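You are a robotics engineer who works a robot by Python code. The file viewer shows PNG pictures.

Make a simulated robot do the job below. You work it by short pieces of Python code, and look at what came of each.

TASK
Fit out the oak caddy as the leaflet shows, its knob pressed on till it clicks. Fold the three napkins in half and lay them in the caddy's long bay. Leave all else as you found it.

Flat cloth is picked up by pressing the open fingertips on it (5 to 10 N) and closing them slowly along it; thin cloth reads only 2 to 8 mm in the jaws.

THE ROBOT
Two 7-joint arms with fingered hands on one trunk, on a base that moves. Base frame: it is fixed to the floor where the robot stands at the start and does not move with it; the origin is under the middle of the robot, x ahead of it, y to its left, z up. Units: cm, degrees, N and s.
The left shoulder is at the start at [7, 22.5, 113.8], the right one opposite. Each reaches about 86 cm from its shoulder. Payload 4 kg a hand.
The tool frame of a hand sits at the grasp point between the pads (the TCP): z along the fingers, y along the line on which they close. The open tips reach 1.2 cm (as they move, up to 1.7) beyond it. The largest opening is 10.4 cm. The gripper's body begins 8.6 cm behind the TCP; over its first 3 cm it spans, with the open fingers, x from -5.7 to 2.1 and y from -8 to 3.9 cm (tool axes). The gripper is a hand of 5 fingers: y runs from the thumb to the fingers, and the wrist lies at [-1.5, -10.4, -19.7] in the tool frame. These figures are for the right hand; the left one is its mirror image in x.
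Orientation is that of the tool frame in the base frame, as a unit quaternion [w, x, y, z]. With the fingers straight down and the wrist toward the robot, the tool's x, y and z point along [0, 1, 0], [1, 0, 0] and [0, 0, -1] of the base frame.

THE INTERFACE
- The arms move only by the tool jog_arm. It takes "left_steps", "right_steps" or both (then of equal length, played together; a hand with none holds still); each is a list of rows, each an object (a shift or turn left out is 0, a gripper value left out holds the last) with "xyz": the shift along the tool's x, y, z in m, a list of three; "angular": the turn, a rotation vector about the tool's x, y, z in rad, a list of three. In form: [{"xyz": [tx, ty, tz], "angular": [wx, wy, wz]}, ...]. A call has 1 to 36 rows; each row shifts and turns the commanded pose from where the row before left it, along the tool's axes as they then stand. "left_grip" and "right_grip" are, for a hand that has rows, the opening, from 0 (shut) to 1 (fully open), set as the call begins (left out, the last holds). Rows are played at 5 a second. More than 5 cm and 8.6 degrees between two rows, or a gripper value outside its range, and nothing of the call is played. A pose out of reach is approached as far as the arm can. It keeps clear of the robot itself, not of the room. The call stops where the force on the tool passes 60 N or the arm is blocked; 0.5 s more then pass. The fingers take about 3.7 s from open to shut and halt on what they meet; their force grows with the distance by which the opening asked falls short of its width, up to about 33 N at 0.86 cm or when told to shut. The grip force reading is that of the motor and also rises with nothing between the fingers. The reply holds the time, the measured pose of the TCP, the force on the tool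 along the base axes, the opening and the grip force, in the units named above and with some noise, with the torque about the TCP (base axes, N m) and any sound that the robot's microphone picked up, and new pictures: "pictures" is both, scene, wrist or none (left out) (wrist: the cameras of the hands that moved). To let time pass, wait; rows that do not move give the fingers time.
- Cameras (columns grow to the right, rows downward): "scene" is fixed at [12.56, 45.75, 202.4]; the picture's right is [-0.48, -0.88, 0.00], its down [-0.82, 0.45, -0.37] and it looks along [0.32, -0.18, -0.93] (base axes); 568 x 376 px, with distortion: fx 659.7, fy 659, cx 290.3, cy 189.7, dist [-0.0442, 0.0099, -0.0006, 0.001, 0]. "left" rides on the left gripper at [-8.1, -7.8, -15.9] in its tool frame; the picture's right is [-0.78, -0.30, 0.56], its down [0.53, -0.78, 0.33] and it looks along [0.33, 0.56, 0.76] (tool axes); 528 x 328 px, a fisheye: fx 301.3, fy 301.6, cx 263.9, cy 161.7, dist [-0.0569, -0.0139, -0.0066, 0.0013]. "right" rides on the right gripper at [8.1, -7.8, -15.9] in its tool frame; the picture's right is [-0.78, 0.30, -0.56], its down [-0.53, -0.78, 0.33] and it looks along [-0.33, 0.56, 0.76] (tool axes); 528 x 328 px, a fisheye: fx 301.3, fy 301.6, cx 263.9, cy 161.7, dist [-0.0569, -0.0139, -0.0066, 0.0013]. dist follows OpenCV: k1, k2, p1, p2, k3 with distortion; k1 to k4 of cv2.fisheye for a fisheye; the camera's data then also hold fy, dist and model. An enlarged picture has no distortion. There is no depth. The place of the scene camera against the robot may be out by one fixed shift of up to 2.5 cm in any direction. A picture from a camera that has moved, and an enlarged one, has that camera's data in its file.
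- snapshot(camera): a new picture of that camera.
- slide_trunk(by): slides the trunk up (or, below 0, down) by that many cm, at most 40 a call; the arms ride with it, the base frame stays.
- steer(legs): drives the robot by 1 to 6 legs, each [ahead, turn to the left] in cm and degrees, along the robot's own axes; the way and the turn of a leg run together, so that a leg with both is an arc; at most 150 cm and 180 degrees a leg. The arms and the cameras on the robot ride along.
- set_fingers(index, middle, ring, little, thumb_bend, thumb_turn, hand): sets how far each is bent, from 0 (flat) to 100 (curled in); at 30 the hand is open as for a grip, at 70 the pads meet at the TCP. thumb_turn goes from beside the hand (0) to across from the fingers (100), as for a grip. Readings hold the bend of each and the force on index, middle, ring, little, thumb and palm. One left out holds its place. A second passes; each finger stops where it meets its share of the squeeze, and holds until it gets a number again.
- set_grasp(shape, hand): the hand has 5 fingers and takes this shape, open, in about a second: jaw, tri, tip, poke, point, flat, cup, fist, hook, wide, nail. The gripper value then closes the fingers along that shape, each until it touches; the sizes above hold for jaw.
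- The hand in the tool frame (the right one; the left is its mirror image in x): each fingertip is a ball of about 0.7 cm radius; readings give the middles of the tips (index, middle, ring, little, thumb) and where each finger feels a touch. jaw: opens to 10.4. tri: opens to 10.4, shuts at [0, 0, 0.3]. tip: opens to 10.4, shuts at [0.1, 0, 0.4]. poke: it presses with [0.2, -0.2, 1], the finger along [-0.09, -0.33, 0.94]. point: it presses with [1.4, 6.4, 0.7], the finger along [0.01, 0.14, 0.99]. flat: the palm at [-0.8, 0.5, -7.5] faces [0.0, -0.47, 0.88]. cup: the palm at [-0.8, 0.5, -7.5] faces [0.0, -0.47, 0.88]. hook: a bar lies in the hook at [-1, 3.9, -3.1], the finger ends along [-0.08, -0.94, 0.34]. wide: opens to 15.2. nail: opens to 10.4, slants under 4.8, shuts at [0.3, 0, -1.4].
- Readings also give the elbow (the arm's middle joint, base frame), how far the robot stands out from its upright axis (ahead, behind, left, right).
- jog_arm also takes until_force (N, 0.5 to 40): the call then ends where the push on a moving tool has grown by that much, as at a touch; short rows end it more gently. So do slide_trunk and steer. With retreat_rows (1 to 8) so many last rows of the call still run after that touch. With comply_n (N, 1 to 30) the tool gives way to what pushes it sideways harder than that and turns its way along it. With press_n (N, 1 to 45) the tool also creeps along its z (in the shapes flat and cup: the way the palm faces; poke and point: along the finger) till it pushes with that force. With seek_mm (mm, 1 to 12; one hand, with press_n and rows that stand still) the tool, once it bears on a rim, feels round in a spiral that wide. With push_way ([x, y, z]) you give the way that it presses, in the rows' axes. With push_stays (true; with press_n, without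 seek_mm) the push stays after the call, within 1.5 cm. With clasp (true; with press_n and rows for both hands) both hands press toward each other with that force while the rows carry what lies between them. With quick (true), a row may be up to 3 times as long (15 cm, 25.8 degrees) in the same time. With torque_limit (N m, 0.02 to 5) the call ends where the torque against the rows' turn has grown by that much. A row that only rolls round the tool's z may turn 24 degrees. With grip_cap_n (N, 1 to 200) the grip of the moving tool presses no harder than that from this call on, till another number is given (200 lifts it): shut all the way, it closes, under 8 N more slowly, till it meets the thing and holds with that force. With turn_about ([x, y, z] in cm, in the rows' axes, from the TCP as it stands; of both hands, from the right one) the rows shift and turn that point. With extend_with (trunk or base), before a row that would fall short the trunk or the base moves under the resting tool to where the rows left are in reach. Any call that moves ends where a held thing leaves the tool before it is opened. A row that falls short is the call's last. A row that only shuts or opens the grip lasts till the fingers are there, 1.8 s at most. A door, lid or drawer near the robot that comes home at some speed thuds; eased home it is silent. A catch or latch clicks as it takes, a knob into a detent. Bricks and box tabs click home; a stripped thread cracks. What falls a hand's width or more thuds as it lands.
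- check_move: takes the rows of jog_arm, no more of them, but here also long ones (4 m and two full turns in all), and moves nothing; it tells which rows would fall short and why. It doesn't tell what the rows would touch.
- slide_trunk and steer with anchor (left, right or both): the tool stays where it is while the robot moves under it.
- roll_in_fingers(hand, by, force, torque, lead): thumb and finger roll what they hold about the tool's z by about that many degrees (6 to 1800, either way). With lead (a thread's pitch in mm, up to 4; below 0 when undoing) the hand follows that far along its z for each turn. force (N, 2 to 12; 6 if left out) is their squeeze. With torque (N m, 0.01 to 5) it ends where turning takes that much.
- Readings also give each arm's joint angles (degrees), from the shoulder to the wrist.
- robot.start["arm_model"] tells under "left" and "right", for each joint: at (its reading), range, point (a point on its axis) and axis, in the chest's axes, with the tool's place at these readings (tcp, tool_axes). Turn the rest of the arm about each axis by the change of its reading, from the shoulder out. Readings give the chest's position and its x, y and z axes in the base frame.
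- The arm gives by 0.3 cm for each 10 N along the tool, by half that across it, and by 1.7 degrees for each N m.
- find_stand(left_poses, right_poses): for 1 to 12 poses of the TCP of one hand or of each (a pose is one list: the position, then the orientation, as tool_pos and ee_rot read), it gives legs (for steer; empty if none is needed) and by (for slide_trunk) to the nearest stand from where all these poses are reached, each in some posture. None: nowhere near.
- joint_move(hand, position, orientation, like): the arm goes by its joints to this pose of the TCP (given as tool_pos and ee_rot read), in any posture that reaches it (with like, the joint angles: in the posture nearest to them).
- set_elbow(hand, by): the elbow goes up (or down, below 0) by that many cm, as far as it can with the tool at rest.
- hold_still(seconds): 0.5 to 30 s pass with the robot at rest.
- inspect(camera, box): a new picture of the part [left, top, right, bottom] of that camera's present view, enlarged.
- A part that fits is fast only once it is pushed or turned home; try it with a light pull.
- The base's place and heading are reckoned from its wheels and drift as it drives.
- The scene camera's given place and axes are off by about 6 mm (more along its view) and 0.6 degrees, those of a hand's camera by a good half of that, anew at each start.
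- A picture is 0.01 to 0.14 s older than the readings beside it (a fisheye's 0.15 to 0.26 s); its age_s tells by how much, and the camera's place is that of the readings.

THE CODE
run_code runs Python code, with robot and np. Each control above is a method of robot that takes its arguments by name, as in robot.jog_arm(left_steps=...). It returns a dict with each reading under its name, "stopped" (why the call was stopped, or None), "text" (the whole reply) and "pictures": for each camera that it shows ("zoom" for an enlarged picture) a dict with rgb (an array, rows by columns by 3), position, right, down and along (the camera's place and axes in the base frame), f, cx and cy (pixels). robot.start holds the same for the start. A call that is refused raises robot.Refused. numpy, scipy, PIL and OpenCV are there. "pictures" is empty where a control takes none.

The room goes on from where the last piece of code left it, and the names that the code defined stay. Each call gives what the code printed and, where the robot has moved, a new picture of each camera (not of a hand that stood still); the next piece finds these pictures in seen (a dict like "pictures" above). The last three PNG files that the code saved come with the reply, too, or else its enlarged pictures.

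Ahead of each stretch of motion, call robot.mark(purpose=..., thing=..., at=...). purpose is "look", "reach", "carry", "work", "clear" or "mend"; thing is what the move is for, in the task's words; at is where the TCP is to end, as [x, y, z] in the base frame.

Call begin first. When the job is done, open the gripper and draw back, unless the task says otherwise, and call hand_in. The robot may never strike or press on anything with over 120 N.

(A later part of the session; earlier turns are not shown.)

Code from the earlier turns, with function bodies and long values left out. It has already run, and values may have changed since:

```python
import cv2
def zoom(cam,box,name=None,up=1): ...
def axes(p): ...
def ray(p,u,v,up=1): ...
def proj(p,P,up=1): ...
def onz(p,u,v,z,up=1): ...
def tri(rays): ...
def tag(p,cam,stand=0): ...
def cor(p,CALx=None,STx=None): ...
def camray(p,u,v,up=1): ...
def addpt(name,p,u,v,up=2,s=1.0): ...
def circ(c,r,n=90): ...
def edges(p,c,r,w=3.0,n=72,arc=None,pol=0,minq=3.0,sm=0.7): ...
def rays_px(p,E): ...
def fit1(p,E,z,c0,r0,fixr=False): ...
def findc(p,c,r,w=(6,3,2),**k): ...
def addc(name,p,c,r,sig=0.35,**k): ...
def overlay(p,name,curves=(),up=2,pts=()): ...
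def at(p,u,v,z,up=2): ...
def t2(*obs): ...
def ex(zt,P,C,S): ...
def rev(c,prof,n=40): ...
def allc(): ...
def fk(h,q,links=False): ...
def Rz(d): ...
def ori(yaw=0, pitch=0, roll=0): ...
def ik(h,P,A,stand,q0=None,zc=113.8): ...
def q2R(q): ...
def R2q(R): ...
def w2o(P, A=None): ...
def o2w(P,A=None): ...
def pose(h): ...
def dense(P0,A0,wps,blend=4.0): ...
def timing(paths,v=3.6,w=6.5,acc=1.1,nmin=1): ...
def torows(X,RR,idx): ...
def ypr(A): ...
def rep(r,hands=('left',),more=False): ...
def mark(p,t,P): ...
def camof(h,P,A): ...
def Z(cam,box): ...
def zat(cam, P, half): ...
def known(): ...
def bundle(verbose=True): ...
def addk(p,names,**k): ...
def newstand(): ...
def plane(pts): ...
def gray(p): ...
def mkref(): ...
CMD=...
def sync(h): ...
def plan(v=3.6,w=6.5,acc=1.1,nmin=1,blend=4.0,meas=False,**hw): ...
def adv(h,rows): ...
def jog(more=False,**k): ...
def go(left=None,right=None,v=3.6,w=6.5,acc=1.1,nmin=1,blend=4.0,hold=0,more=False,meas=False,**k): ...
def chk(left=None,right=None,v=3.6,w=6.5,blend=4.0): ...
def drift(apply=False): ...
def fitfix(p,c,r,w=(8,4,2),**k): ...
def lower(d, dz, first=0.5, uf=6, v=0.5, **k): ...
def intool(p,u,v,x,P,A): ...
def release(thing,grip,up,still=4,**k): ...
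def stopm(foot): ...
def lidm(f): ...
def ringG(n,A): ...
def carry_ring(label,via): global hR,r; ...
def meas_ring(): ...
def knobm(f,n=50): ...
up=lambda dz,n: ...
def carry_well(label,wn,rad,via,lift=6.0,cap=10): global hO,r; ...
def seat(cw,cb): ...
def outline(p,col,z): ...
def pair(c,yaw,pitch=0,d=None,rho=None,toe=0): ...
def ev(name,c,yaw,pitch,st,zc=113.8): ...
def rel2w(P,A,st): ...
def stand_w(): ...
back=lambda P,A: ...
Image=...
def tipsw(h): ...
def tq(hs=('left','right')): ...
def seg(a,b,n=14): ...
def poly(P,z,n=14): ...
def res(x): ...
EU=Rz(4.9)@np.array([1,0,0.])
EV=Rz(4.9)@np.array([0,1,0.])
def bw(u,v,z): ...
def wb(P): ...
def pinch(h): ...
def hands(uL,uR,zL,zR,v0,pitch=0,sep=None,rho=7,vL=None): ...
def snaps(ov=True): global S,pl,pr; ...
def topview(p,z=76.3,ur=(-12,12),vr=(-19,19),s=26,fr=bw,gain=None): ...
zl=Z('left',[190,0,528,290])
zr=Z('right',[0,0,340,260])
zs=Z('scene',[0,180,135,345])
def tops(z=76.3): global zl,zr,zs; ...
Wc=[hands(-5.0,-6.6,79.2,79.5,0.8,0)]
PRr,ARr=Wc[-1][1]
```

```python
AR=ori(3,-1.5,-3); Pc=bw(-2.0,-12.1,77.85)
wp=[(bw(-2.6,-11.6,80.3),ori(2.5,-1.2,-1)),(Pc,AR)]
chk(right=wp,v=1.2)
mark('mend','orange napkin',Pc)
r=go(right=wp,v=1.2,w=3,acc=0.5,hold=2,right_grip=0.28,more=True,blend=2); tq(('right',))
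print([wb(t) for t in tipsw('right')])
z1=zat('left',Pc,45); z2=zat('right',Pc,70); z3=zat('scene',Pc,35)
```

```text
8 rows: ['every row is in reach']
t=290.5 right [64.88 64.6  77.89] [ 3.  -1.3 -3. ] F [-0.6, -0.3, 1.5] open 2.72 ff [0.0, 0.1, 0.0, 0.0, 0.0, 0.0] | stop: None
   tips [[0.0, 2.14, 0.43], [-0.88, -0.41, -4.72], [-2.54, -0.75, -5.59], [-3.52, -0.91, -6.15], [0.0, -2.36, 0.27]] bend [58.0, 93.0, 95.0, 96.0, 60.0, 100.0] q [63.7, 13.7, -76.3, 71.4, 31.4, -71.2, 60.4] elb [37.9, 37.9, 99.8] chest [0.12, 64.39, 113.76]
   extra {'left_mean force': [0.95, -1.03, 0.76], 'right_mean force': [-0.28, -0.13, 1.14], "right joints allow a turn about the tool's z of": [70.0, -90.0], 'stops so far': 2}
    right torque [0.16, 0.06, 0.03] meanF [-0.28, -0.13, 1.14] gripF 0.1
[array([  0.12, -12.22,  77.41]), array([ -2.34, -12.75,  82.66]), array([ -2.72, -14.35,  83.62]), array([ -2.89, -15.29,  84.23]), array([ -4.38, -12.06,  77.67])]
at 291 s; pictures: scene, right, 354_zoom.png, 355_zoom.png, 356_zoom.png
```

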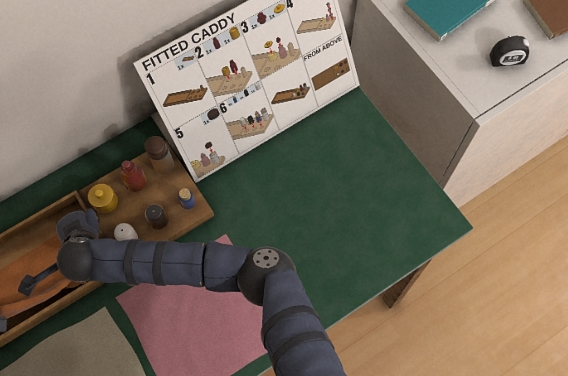

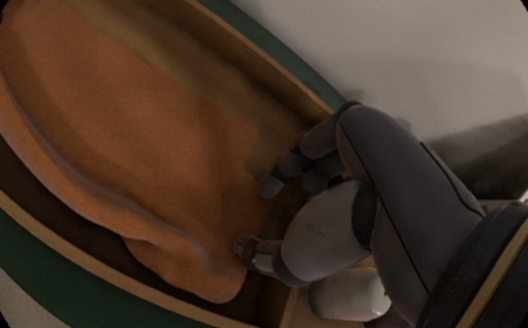

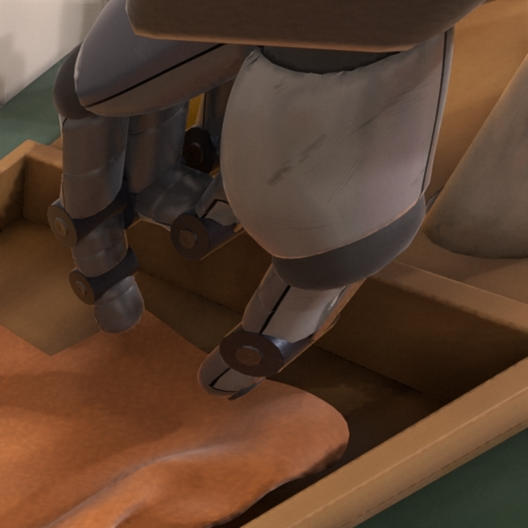

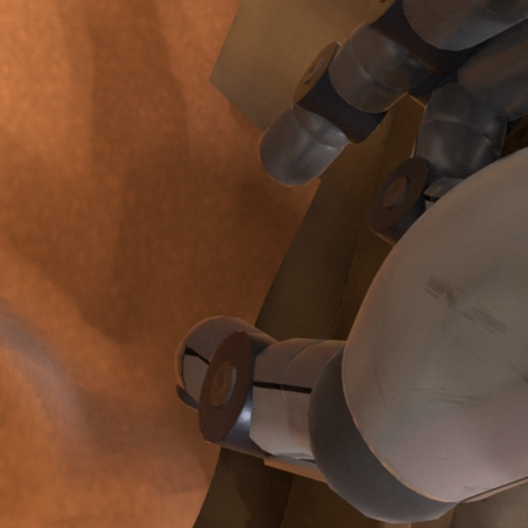

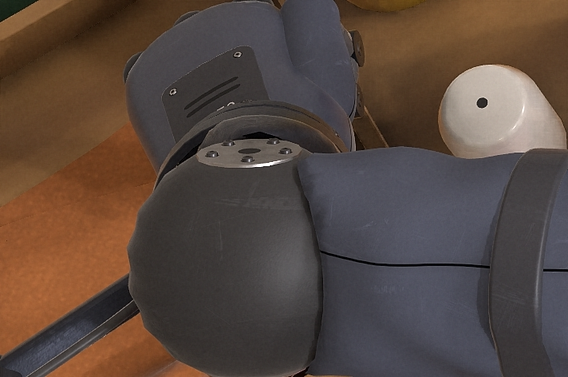

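```python
for n,p,u,v in (('notch',z2,210,78),('side1',z2,320,180),('side2',z2,260,320),('R',z1,148,311),('notch',z1,51,355)): print(n,wb(at(p,u,v,76.3,1)))
Pc2=bw(-2.0,-12.05,77.4)
r=go(right=[(Pc2,ori(3,-0.9,-3))],v=0.3,nmin=2,hold=3,press_n=7,more=True); tq(('right',))
print([wb(t) for t in tipsw('right')])
```

```text
notch [  1.24 -10.47  76.3 ]
side1 [  0.63 -13.72  76.3 ]
side2 [ -2.74 -13.34  76.3 ]
R [  0.3 -13.6  76.3]
notch [  1.17 -10.4   76.3 ]
t=296.5 right [64.94 64.68 77.25] [ 3.  -0.6 -2.9] F [-1.5, -1.6, 7.0] open 2.75 ff [3.4, 0.1, 0.0, 0.0, 0.0, 0.0] | stop: None
   tips [[0.0, 2.14, 0.43], [-0.88, -0.41, -4.72], [-2.54, -0.75, -5.59], [-3.52, -0.91, -6.15], [0.0, -2.36, 0.27]] bend [59.0, 93.0, 95.0, 96.0, 59.0, 100.0] q [63.0, 13.5, -76.5, 70.9, 30.1, -70.1, 61.0] elb [37.7, 38.1, 99.4] chest [0.04, 64.38, 113.77]
   extra {'left_mean force': [0.92, -0.53, 0.91], 'right_mean force': [-0.39, -1.14, 4.14], 'right_touch': [[0.26, 2.32, 1.15], None, None, None, None], "right joints allow a turn about the tool's z of": [70.0, -90.0], 'stops so far': 2}
    right torque [0.19, -0.11, -0.03] meanF [-0.39, -1.14, 4.14] gripF 0.1
[array([  0.18, -12.14,  76.8 ]), array([ -2.33, -12.68,  82.01]), array([ -2.72, -14.28,  82.97]), array([ -2.9 , -15.23,  83.58]), array([ -4.31, -11.99,  77.  ])]
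at 297 s; pictures: scene, right
```

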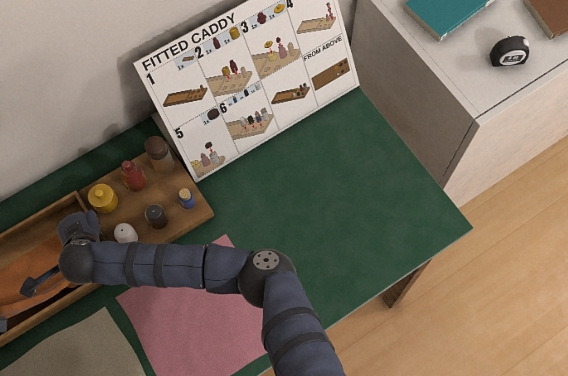

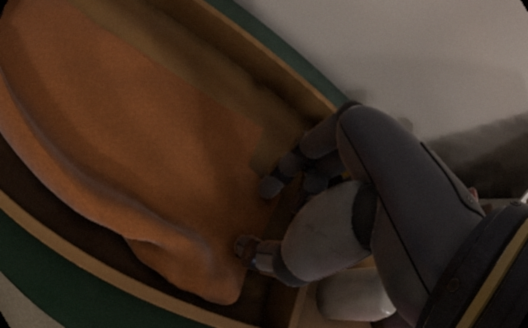

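```python
st=[{'xyz':[0,0,0],'angular':[-np.radians(0.5),0,0]}]*2+[{'xyz':[0,0,0]}]*2
r=jog(True,right_steps=st,press_n=8); tq(('right',)); print([wb(t) for t in tipsw('right')])
z1=zat('left',Pc,35); z2=zat('right',Pc,60)
```

```text
t=301.9 right [64.85 64.76 77.2 ] [ 3.1  0.3 -2.7] F [-0.4, 0.3, 7.6] open 1.5 ff [0.9, 0.0, 0.0, 0.0, 0.8, 0.0] | stop: None
   tips [[0.12, 1.32, 0.4], [-0.83, -0.35, -4.93], [-2.43, -0.68, -5.75], [-3.56, -0.73, -6.32], [0.06, -1.45, 0.25]] bend [66.0, 94.0, 96.0, 97.0, 65.0, 100.0] q [62.5, 13.8, -76.6, 71.8, 29.0, -69.7, 61.8] elb [37.6, 37.8, 99.2] chest [-0.0, 64.39, 113.76]
   extra {'left_mean force': [0.18, 0.16, 2.56], 'right_mean force': [-0.29, 0.4, 7.43], 'right_touch': [[0.43, 1.35, 1.13], None, None, None, [0.25, -1.63, 1.18]], "right joints allow a turn about the tool's z of": [70.0, -90.0], 'stops so far': 2}
    right torque [0.09, 0.15, -0.04] meanF [-0.29, 0.4, 7.43] gripF 0.5
[array([ -0.71, -11.9 ,  76.8 ]), array([ -2.43, -12.55,  82.16]), array([ -2.81, -14.1 ,  83.05]), array([ -2.9 , -15.2 ,  83.68]), array([ -3.48, -11.87,  76.94])]
at 302 s; pictures: scene, right, 361_zoom.png, 362_zoom.png
```

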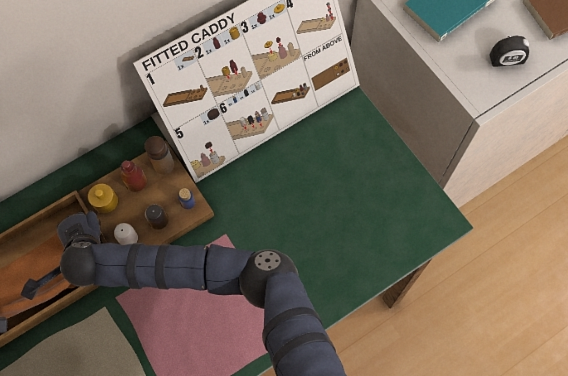

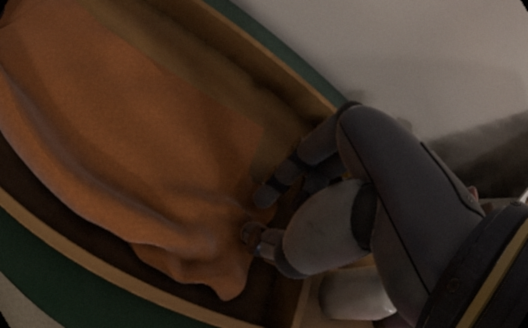

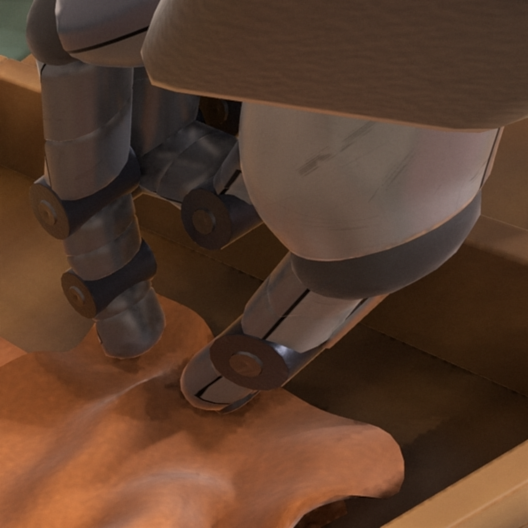

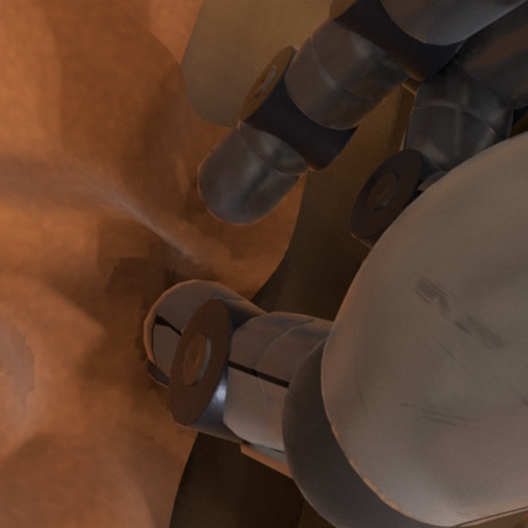

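```python
r=jog(True,right_steps=[{'xyz':[0,0,0]}]*6,press_n=7,right_grip=0.0); tq(('right',)); print([wb(t) for t in tipsw('right')])
z1=zat('left',Pc,35); z2=zat('right',Pc,60)
```

```text
t=306.1 right [64.88 64.69 76.99] [ 3.1  0.5 -2.8] F [0.5, 0.9, 5.6] open 0.51 ff [0.0, 0.0, 0.0, 0.0, 0.0, 0.0] | stop: None
   tips [[0.28, 0.2, 0.12], [-0.83, -0.29, -5.76], [-2.53, -0.52, -6.5], [-3.66, -0.65, -6.96], [-0.26, -0.41, 0.01]] bend [72.0, 100.0, 100.0, 100.0, 69.0, 100.0] q [62.4, 13.9, -76.7, 71.9, 28.7, -69.6, 62.0] elb [37.6, 37.8, 99.1] chest [0.05, 64.39, 113.76]
   extra {'left_mean force': [0.46, 0.06, 2.82], 'right_mean force': [0.72, 0.88, 7.11], "right joints allow a turn about the tool's z of": [70.0, -90.0], 'stops so far': 2}
    right torque [-0.02, 0.11, -0.08] meanF [0.72, 0.88, 7.11] gripF 19.3
[array([ -1.79, -11.77,  76.86]), array([ -2.36, -12.56,  82.78]), array([ -2.65, -14.22,  83.6 ]), array([ -2.82, -15.33,  84.12]), array([ -2.43, -12.28,  76.99])]
at 307 s; pictures: scene, right, 365_zoom.png, 366_zoom.png
```

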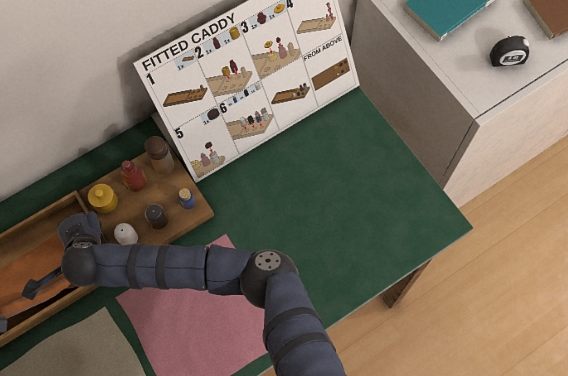

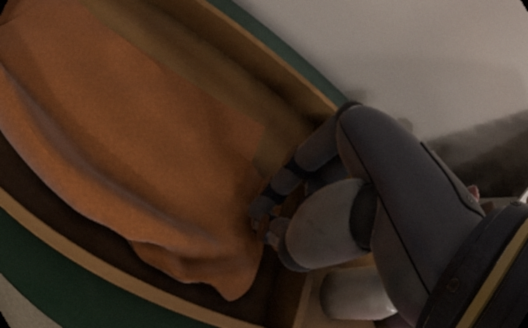

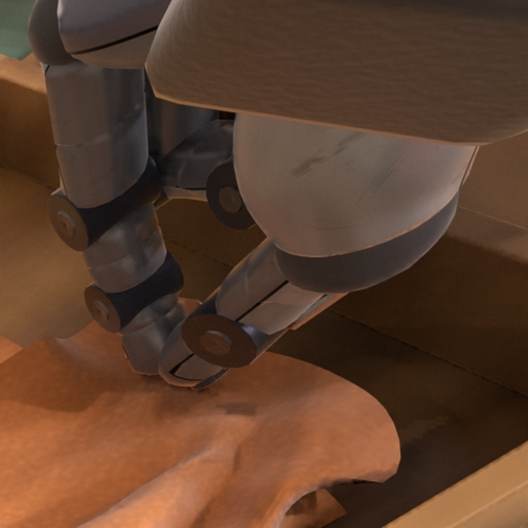

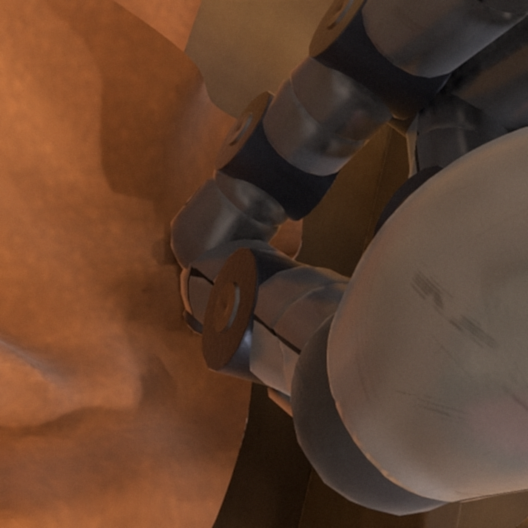

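```python
sync('right'); P0,A0=pose('right')
r=go(right=[(P0+[0.3,0,2.6],A0)],v=0.8,hold=2,more=True); tq(('right',))
z1=zat('left',Pc,45); z2=zat('right',Pc,70)
```

```text
t=311.7 right [65.08 64.55 78.65] [ 3.2  0.2 -3.1] F [-0.3, -1.0, 0.0] open 0.0 ff [0.1, 0.0, 0.0, 0.1, 0.1, 0.0] | stop: stopped in row 3 (right hand): the held thing left the tool; the commanded pose is now the measured one
   tips [[0.4, -0.72, -0.05], [-0.86, -0.04, -5.46], [-2.53, -0.52, -6.5], [-3.64, -0.5, -7.1], [-0.74, 0.39, 0.03]] bend [74.0, 98.0, 100.0, 100.0, 70.0, 100.0] q [63.7, 14.2, -75.7, 72.9, 30.0, -71.6, 60.7] elb [37.9, 37.6, 99.8] chest [0.11, 64.4, 113.76]
   extra {"right joints allow a turn about the tool's z of": [70.0, -90.0], 'stops so far': 2, 'stopped in row 3 (right hand)': 'the held thing left the tool; the commanded pose is now the measured one'}
    right torque [0.19, -0.03, 0.17] meanF None gripF 19.8
at 312 s; pictures: scene, right, 369_zoom.png, 370_zoom.png
```

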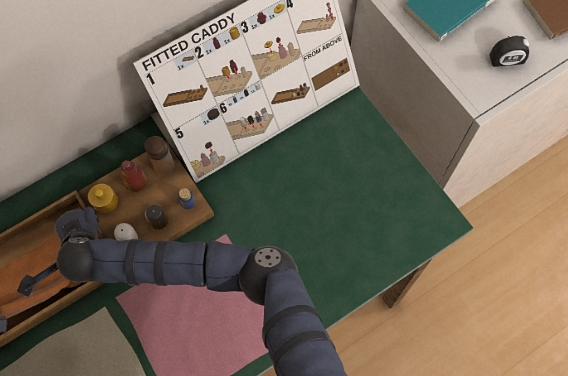

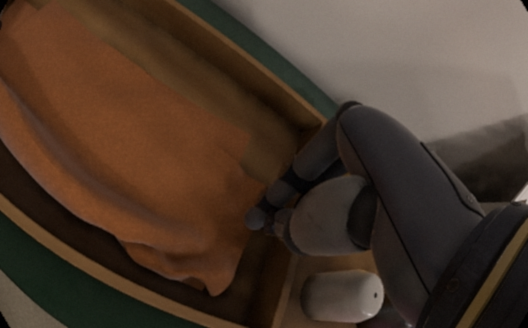

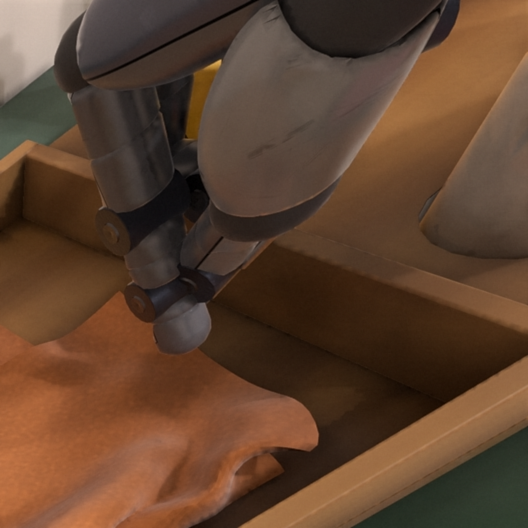

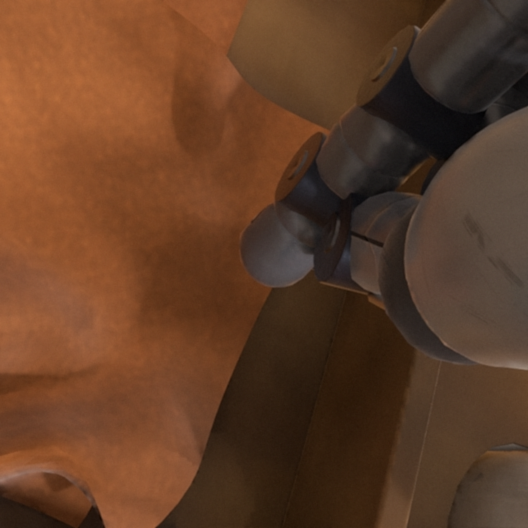

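```python
zl=Z('left',[190,0,528,290]); zr=Z('right',[0,0,340,328]); zs=Z('scene',[0,180,135,345])
Image.fromarray(topview(zl)).save('a.png'); Image.fromarray(topview(zr)).save('b.png')
z1=zat('left',bw(-2,-9,76.5),70); Image.fromarray(np.clip((z1['rgb']/255.)**0.8*1.25*255,0,255).astype(np.uint8)).resize((900,900),Image.LANCZOS).save('c.png')
```

```text
at 314 s; pictures: a.png, b.png, c.png
```

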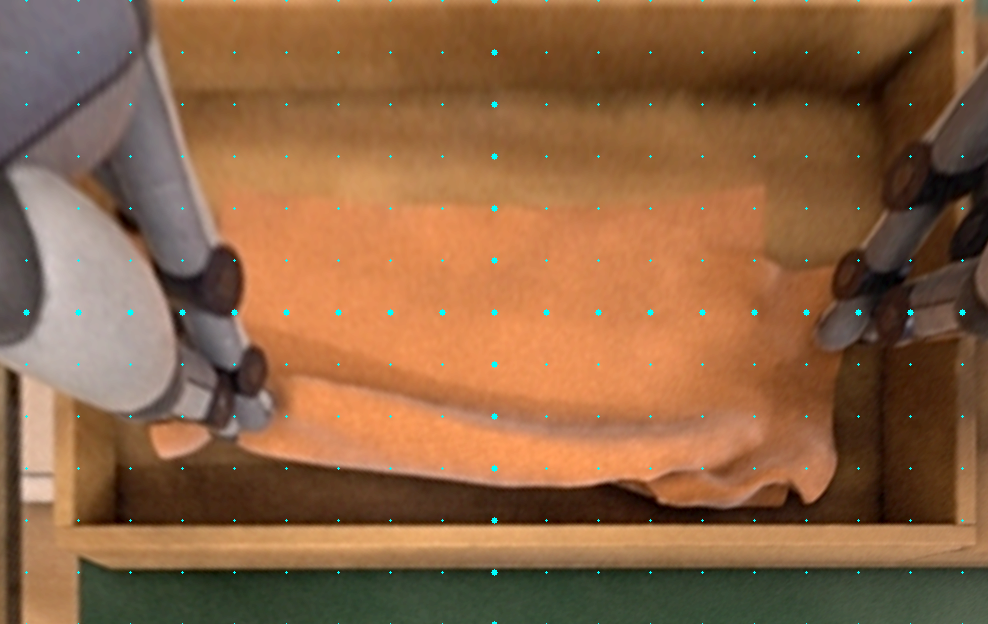

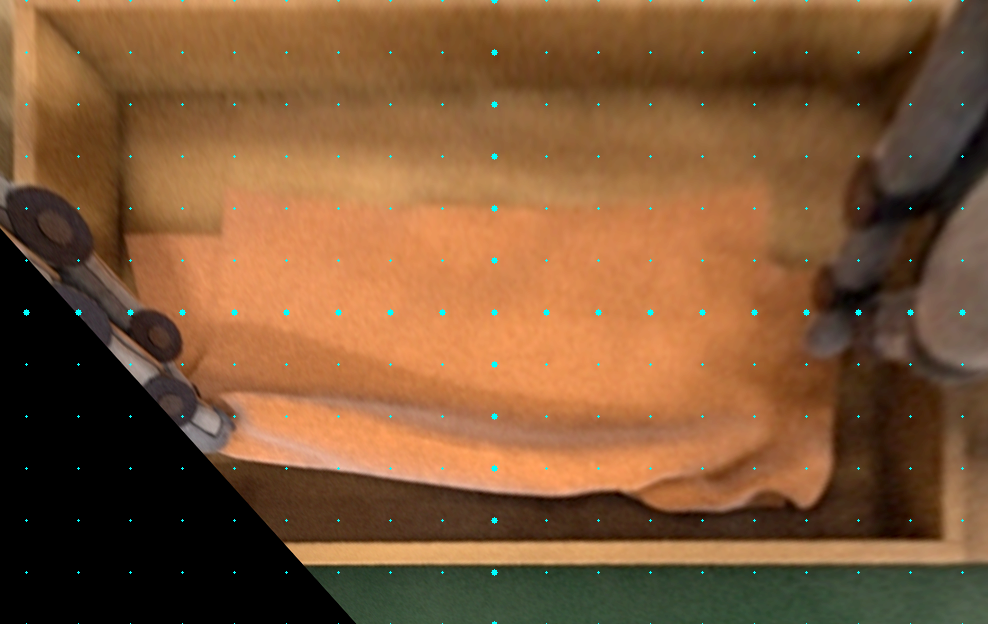

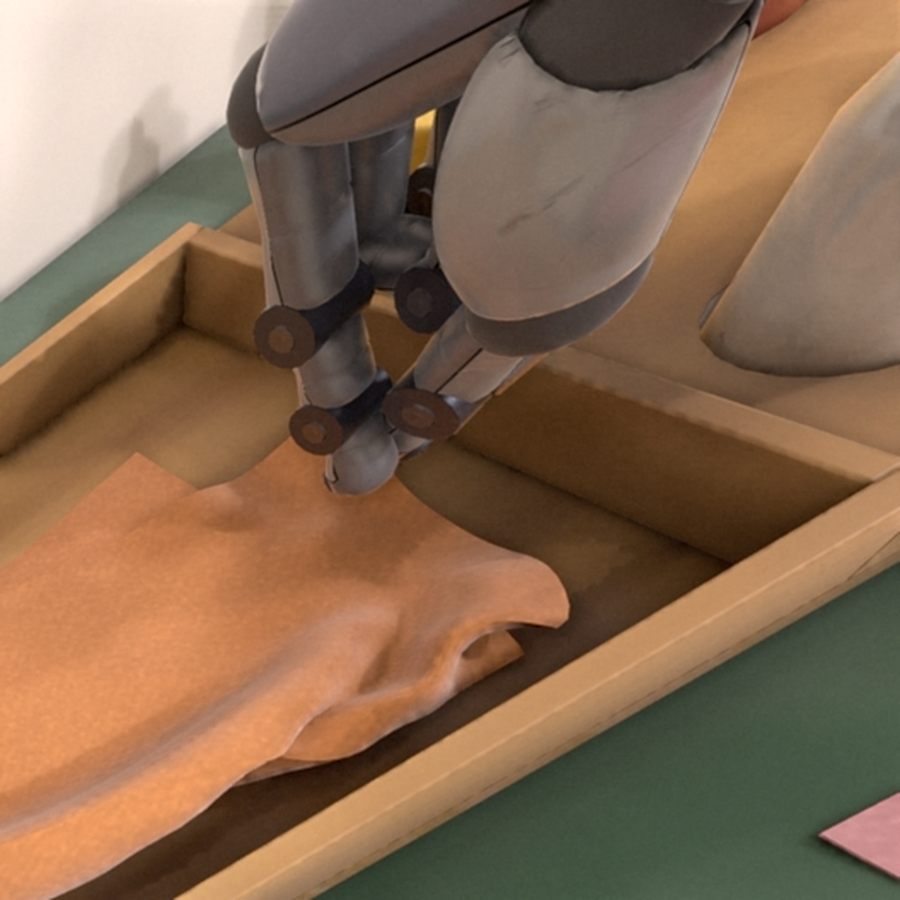

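```python
AR=ori(3,12,-3); th=np.array([0,-1.45,0.27])
Pc=bw(0.65,-12.35,77.45)-AR@th
mark('mend','orange napkin',Pc)
sync('right'); P0,A0=pose('right')
r=go(right=[((P0+Pc)/2+[0,0,0.5],ori(3,7,-3)),(Pc,AR)],v=0.8,w=3,acc=0.4,hold=2,right_grip=0.14,more=True,blend=1.5); tq(('right',))
print([wb(t) for t in tipsw('right')])
z1=zat('left',Pc,45); z2=zat('right',Pc,60)
```

```text
t=316.0 right [68.9  64.7  78.04] [ 2.5 11.8 -2.6] F [-0.6, -1.2, 1.0] open 1.6 ff [0.1, 0.0, 0.0, 0.0, 0.0, 0.1] | stop: None
   tips [[0.13, 1.47, 0.42], [-0.92, -0.37, -4.61], [-2.51, -0.74, -5.61], [-3.67, -0.73, -6.23], [0.03, -1.52, 0.3]] bend [64.0, 93.0, 95.0, 96.0, 64.0, 100.0] q [61.7, 13.4, -77.3, 69.6, 16.9, -62.8, 67.1] elb [37.4, 38.1, 98.7] chest [0.11, 64.39, 113.76]
   extra {'left_mean force': [1.59, 0.39, -0.35], 'right_mean force': [-0.72, -1.45, 1.41], "right joints allow a turn about the tool's z of": [70.0, -90.0], 'stops so far': 2}
    right torque [0.14, 0.01, 0.33] meanF [-0.72, -1.45, 1.41] gripF 0.1
[array([  3.53, -12.31,  77.92]), array([  0.67, -13.02,  82.51]), array([  0.04, -14.55,  83.49]), array([ -0.13, -15.67,  84.15]), array([  0.57, -12.3 ,  77.43])]
at 316 s; pictures: scene, right, 377_zoom.png, 378_zoom.png
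```

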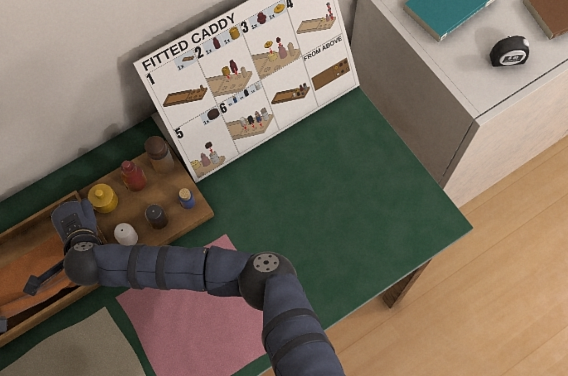

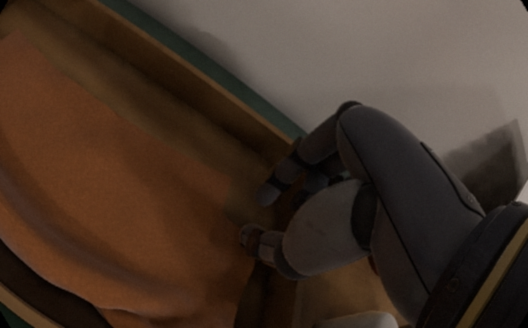

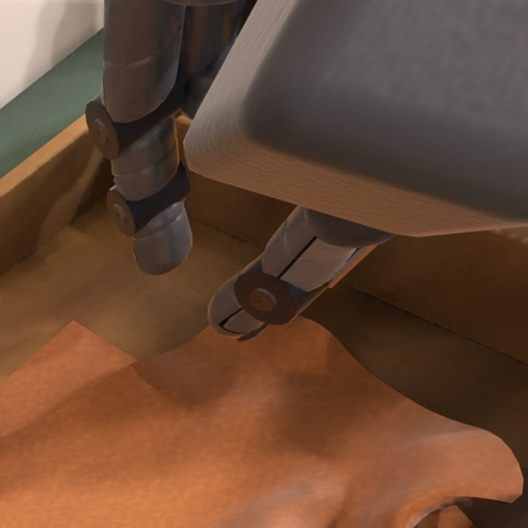

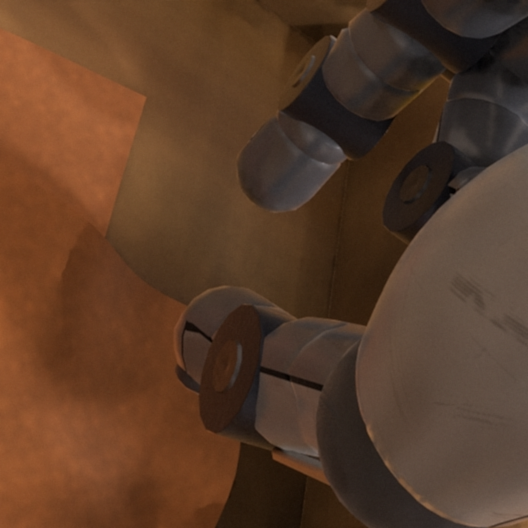

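```python
for n,p,u,v in (('notch',z2,107,237),('fr',z2,185,305),('side1',z2,240,445),('side2',z2,218,527),('botR',z2,146,96),('notch',z1,135,363),('fr',z1,210,328),('s',z1,305,321),('s',z1,360,368),('botR',z1,75,320)): print(n,wb(at(p,u,v,76.3,1)))
```

```text
notch [  2.   -10.57  76.3 ]
fr [  1.61 -12.22  76.3 ]
side1 [ -0.11 -13.74  76.3 ]
side2 [ -1.44 -13.61  76.3 ]
botR [  4.9  -10.54  76.3 ]
notch [  1.98 -10.27  76.3 ]
fr [  1.46 -12.2   76.3 ]
s [ -0.19 -13.57  76.3 ]
s [ -2.36 -13.11  76.3 ]
botR [  4.77 -10.43  76.3 ]
at 316 s; pictures: none, as the robot has not moved
```

```python
th=np.array([0.03,-1.52,0.3])
P1=bw(0.3,-12.3,76.98)-AR@th
pw=(AR.T@np.array([0,0,-1.])).tolist()
r=go(right=[(P1,AR)],v=0.3,nmin=2,hold=2,press_n=5,push_way=pw); tq(('right',)); print([wb(t) for t in tipsw('right')])
P0,A0=o2w(*CMD['right'])
P2=P0+3.5*EU+1.0*EV
r=go(right=[(P2,ori(9,12,-3))],v=0.45,acc=0.2,hold=1,press_n=5,push_way=pw); tq(('right',)); print([wb(t) for t in tipsw('right')])
zl=Z('left',[190,0,528,290]); zr=Z('right',[0,0,340,328])
Image.fromarray(topview(zl)).save('a.png'); Image.fromarray(topview(zr)).save('b.png')
```

```text
t=318.0 right [68.57 64.71 77.56] [ 2.6 11.8 -2.6] F [0.3, 1.1, 3.5] open 1.39 ff [0.0, 0.0, 0.0, 0.0, 0.3, 0.1] | stop: None
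   extra {'left_mean force': [1.58, 0.37, -0.36], 'right_mean force': [0.36, 1.14, 2.98], "right joints allow a turn about the tool's z of": [70.0, -50.0], 'stops so far': 2}
    right torque [-0.16, 0.22, 0.1] meanF [0.36, 1.14, 2.98] gripF 0.1
[array([  3.2 , -12.27,  77.44]), array([  0.34, -12.99,  82.04]), array([ -0.29, -14.51,  83.01]), array([ -0.45, -15.64,  83.67]), array([  0.32, -12.36,  76.95])]
t=320.9 right [71.97 65.9  77.53] [ 7.9 11.8 -3.2] F [-2.8, -0.4, 3.4] open 1.7 ff [0.0, 0.0, 0.1, 0.0, 0.1, 0.0] | stop: None
   extra {"right joints allow a turn about the tool's z of": [50.0, -40.0], 'stops so far': 2}
    right torque [-0.03, -0.25, -0.01] meanF None gripF 0.0
[array([  6.69, -11.23,  77.41]), array([  3.89, -12.17,  82.01]), array([  3.41, -13.73,  83.  ]), array([  3.35, -14.86,  83.68]), array([  3.7 , -11.52,  76.99])]
at 321 s; pictures: scene, right, a.png, b.png
```

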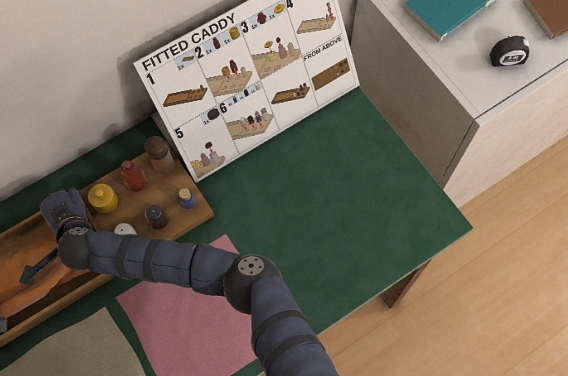

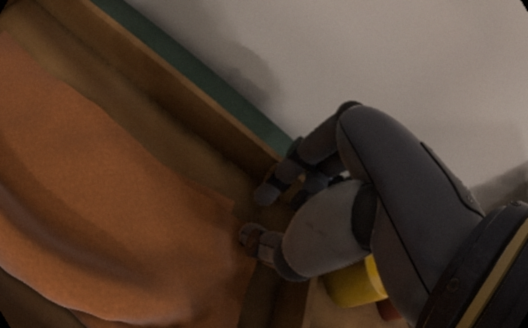

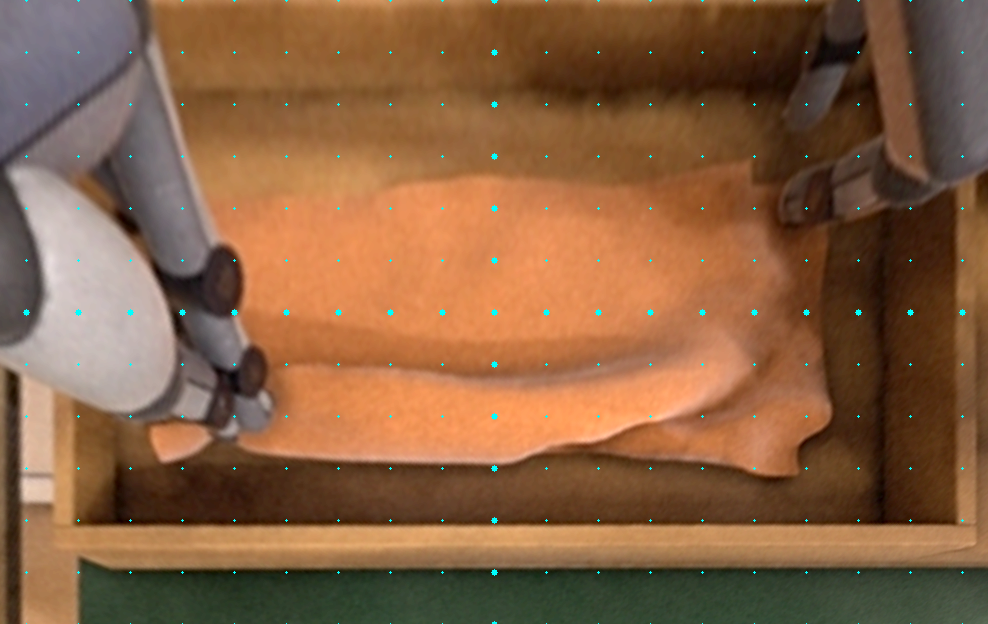

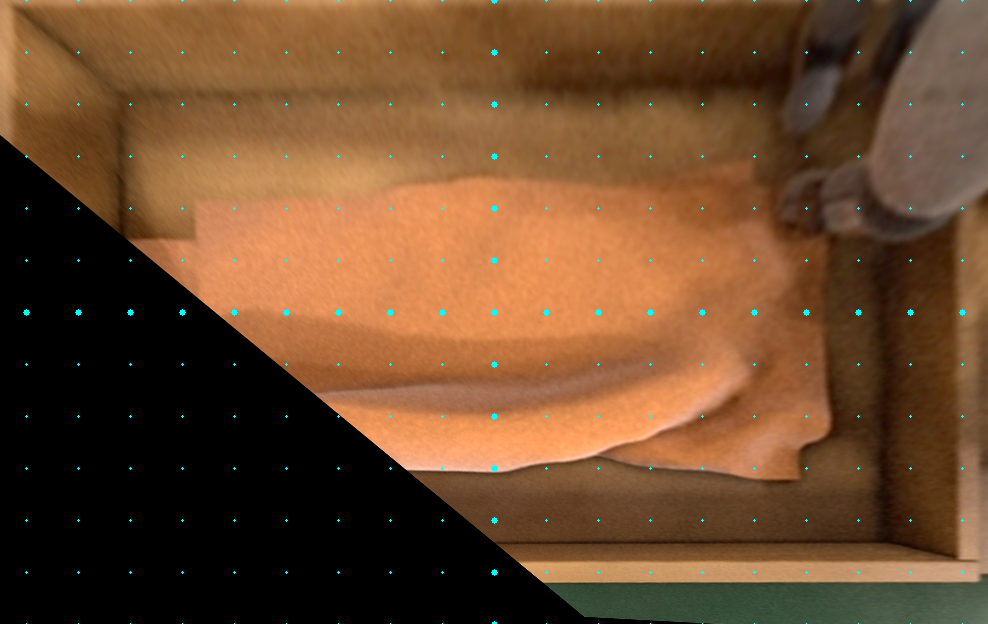

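```python
A2=ori(18,12,-3)
P0,A0=o2w(*CMD['right']); zt_=(P0+A0@th)[2]
P2=bw(4.75,-9.3,zt_)-A2@th
r=go(right=[(P2,A2)],v=0.4,w=2,acc=0.2,hold=1,press_n=5,push_way=pw); tq(('right',)); print([wb(t) for t in tipsw('right')])
zl=Z('left',[190,0,528,290]); zr=Z('right',[0,0,340,328])
Image.fromarray(topview(zl)).save('a.png'); Image.fromarray(topview(zr)).save('b.png')
```

```text
t=328.1 right [72.72 68.4  77.58] [17.6 12.3 -3. ] F [-2.5, -1.8, 3.3] open 1.56 ff [2.8, 0.0, 0.0, 0.0, 0.1, 0.0] | stop: None
   extra {'right_touch': [[-0.03, 2.8, -0.75], None, None, None, None], "right joints allow a turn about the tool's z of": [50.0, -20.0], 'stops so far': 2}
    right torque [0.13, -0.31, 0.23] meanF None gripF 0.1
[array([ 7.42, -8.66, 77.45]), array([ 4.97, -9.96, 82.05]), array([  4.74, -11.59,  83.03]), array([  4.87, -12.71,  83.7 ]), array([ 4.78, -9.32, 76.92])]
at 329 s; pictures: scene, right, a.png, b.png
```

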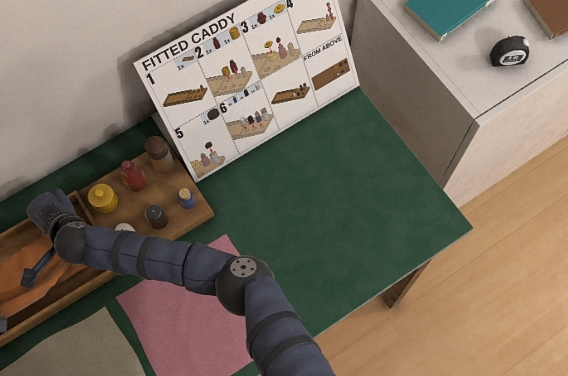

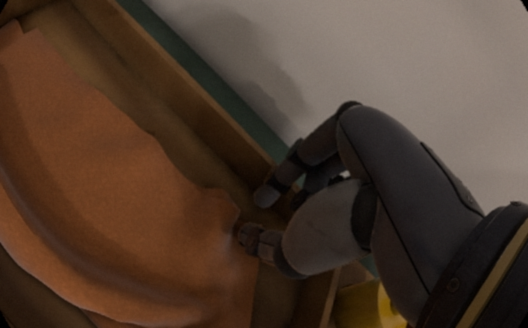

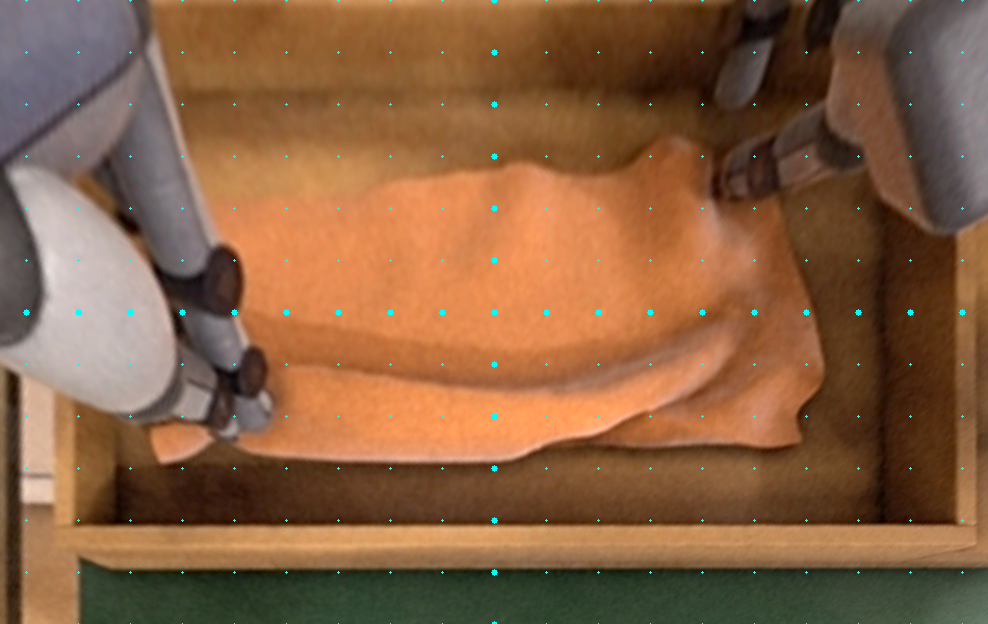

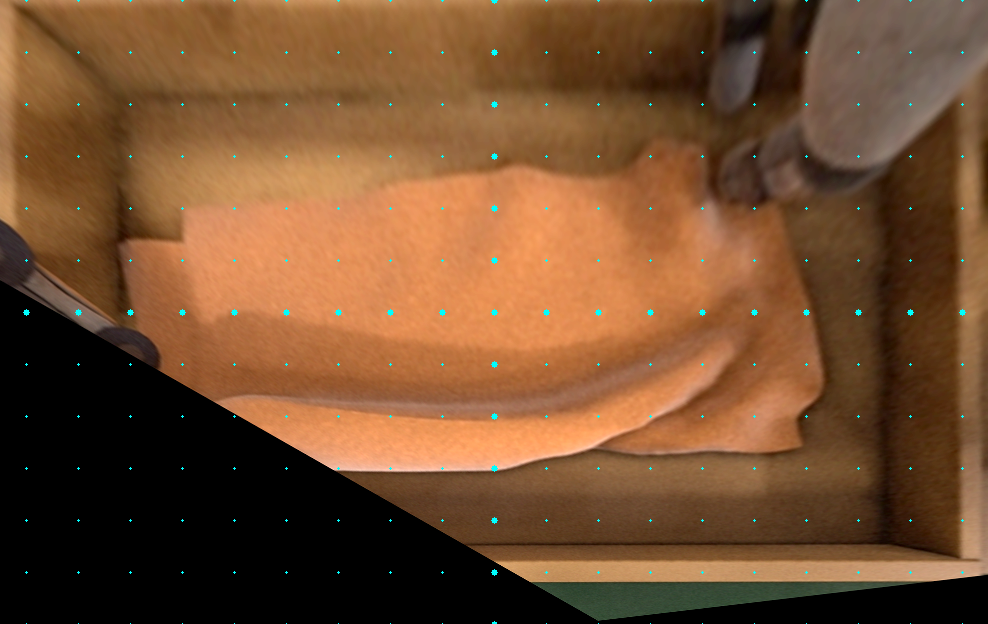

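```python
sync('left'); P0,A0=pose('left')
Pa=P0-0.7*EU+[0,0,-0.6]
mark('mend','orange napkin',Pa+[1.5,0,2])
r=go(left=[(Pa,A0)],v=0.5,acc=0.3)
r=go(left=[(Pa+[0.1,0,0.1],A0),(Pa+1.5*EU+[0,0,2.0],ori(0,3,-7))],v=0.6,acc=0.12,nmin=6,hold=2,left_grip=0.2,more=True)
print([wb(t) for t in tipsw('left')]); print([wb(t) for t in tipsw('right')]); tq()
zl=Z('left',[190,0,528,290]); zr=Z('right',[0,0,340,328])
Image.fromarray(topview(zl)).save('a.png'); Image.fromarray(topview(zr)).save('b.png')
```

```text
t=330.1 left [59.01 85.51 79.28] [-0.3 -0.1 -7. ] F [1.3, -0.6, -0.4] open 0.0 ff [0.0, 0.1, 0.0, 0.0, 0.1, 0.1] | stop: None
   extra {'right_touch': [[0.01, 2.92, -0.83], None, None, None, [0.3, -1.83, 1.21]], "left joints allow a turn about the tool's z of": [120.0, -140.0], 'stops so far': 2}
t=333.7 left [60.51 85.64 81.26] [-0.4  3.2 -7.1] F [-0.1, -0.6, 0.1] open 2.07 ff [0.0, 0.0, 0.0, 0.0, 0.0, 0.1] | stop: None
   tips [[-0.93, 1.78, 0.43], [0.9, 1.68, 0.39], [2.49, -0.76, -5.59], [3.58, -0.82, -6.23], [0.06, -1.8, 0.33]] bend [62.0, 62.0, 95.0, 96.0, 61.0, 100.0] q [54.9, 42.2, -64.6, 94.7, 39.8, -59.3, 51.7] elb [26.2, 109.2, 99.7] chest [0.04, 64.39, 113.76]
   extra {'left_mean force': [-0.11, -0.68, 0.17], 'right_mean force': [-1.7, -0.59, 3.26], 'right_touch': [[0.09, 2.82, -0.78], None, None, None, None], "left joints allow a turn about the tool's z of": [120.0, -140.0], 'stops so far': 2}
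[array([-2.86,  8.08, 81.05]), array([-2.79,  9.9 , 80.85]), array([-5.34, 12.45, 86.45]), array([-5.33, 13.61, 86.94]), array([-6.34,  9.38, 80.83])]
[array([ 7.34, -8.51, 77.53]), array([ 4.97, -9.86, 82.07]), array([  4.8 , -11.41,  82.92]), array([  4.69, -12.56,  83.67]), array([ 4.83, -9.21, 77.02])]
    left torque [0.0, 0.02, 0.11] meanF [-0.11, -0.68, 0.17] gripF 0.0
    right torque [0.18, -0.19, 0.12] meanF [-1.7, -0.59, 3.26] gripF 0.0
at 334 s; pictures: scene, left, a.png, b.png
```

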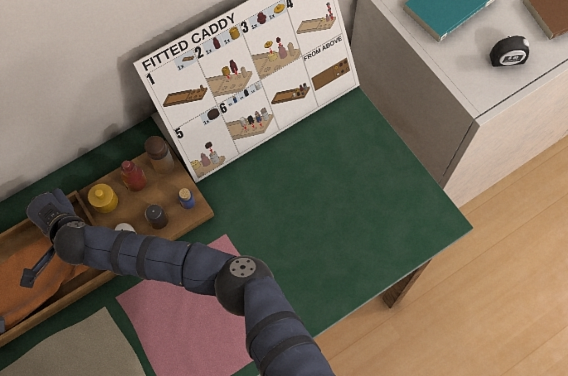

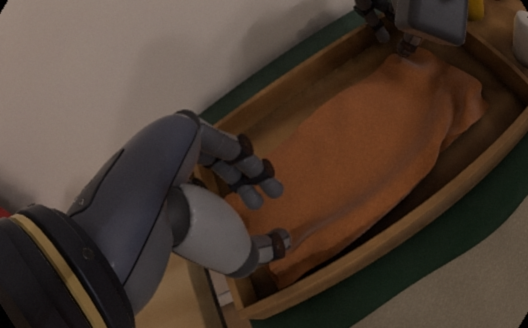

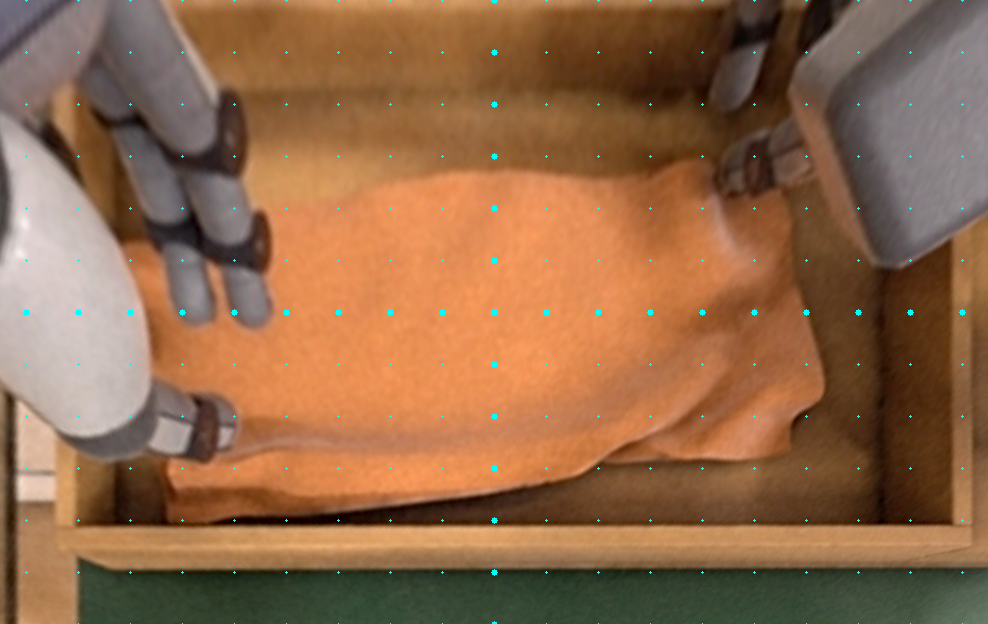

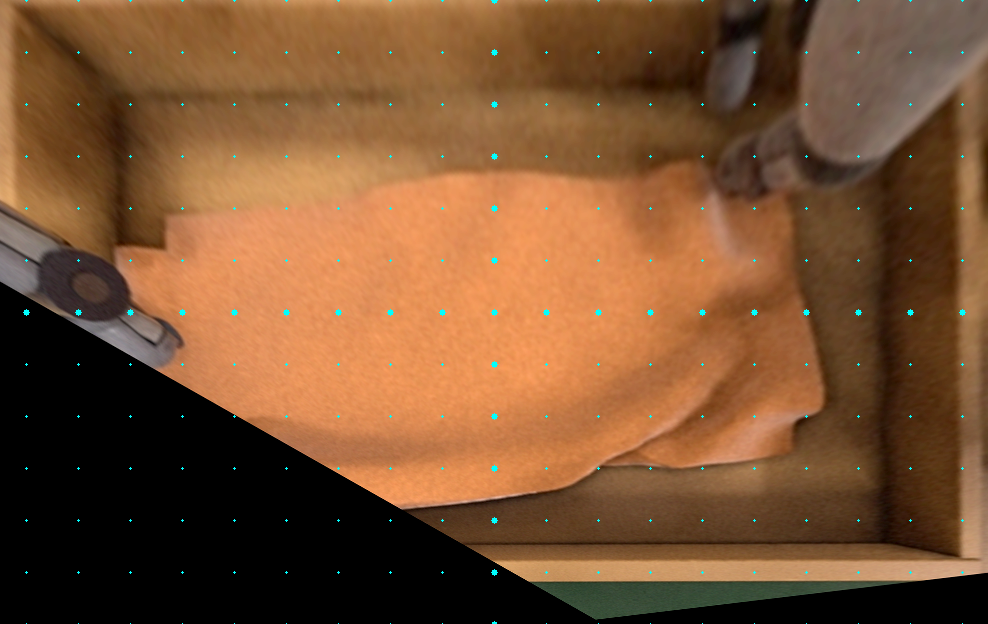

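```python
AL=ori(4.9,12,-4); thL=np.array([0,-1.4,0.3])
Pc=bw(3.25,11.0,77.5)-AL@thL
mark('mend','orange napkin',Pc)
r=rep(robot.set_grasp(shape='tip',hand='left'),('left',)); sync('left')
P0,A0=pose('left')
wp=[(P0+[2,0.3,1.0],ori(2,6,-6)),(Pc+[-1.0,0,3.0],AL),(Pc,AL)]
r=go(left=wp,v=1.2,w=3,acc=0.4,nmin=14,hold=2,left_grip=0.13,more=True,blend=2); tq()
print([wb(t) for t in tipsw('left')])
z1=zat('left',Pc,55); z2=zat('right',Pc,40)
```

```text
t=334.6 left [60.5  85.63 81.27] [-0.4  3.2 -7.1] F [-0.1, -0.7, 0.0] open 9.21 ff [0.0, 0.0, 0.0, 0.0, 0.0, 0.0] | stop: None
   extra {'right_touch': [[0.05, 2.77, -0.66], None, None, None, None], 'stops so far': 2}
t=338.4 left [69.47 88.26 78.15] [ 4.  12.  -3.8] F [1.6, -0.9, 0.3] open 1.53 ff [0.0, 0.0, 0.0, 0.0, 0.1, 0.1] | stop: None
   tips [[-0.11, 1.29, 0.4], [0.9, -0.27, -4.71], [2.49, -0.76, -5.59], [3.58, -0.82, -6.23], [0.02, -1.53, 0.31]] bend [65.0, 93.0, 95.0, 96.0, 64.0, 100.0] q [55.8, 32.8, -65.7, 73.7, 27.7, -47.3, 52.9] elb [29.2, 104.8, 98.3] chest [0.01, 64.38, 113.75]
   extra {'left_mean force': [1.99, -0.96, 0.87], 'right_mean force': [-4.15, -1.29, 4.25], 'right_touch': [[-0.02, 2.82, -0.72], None, None, None, None], "left joints allow a turn about the tool's z of": [30.0, -100.0], 'stops so far': 2}
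    left torque [0.02, 0.04, 0.02] meanF [1.99, -0.96, 0.87] gripF 0.1
    right torque [0.2, -0.26, 0.12] meanF [-4.15, -1.29, 4.25] gripF 0.2
[array([ 5.92, 10.92, 78.03]), array([ 3.36, 12.29, 82.63]), array([ 2.72, 13.94, 83.28]), array([ 2.55, 15.07, 83.82]), array([ 3.15, 11.06, 77.53])]
at 338 s; pictures: scene, left, 396_zoom.png, 397_zoom.png
```

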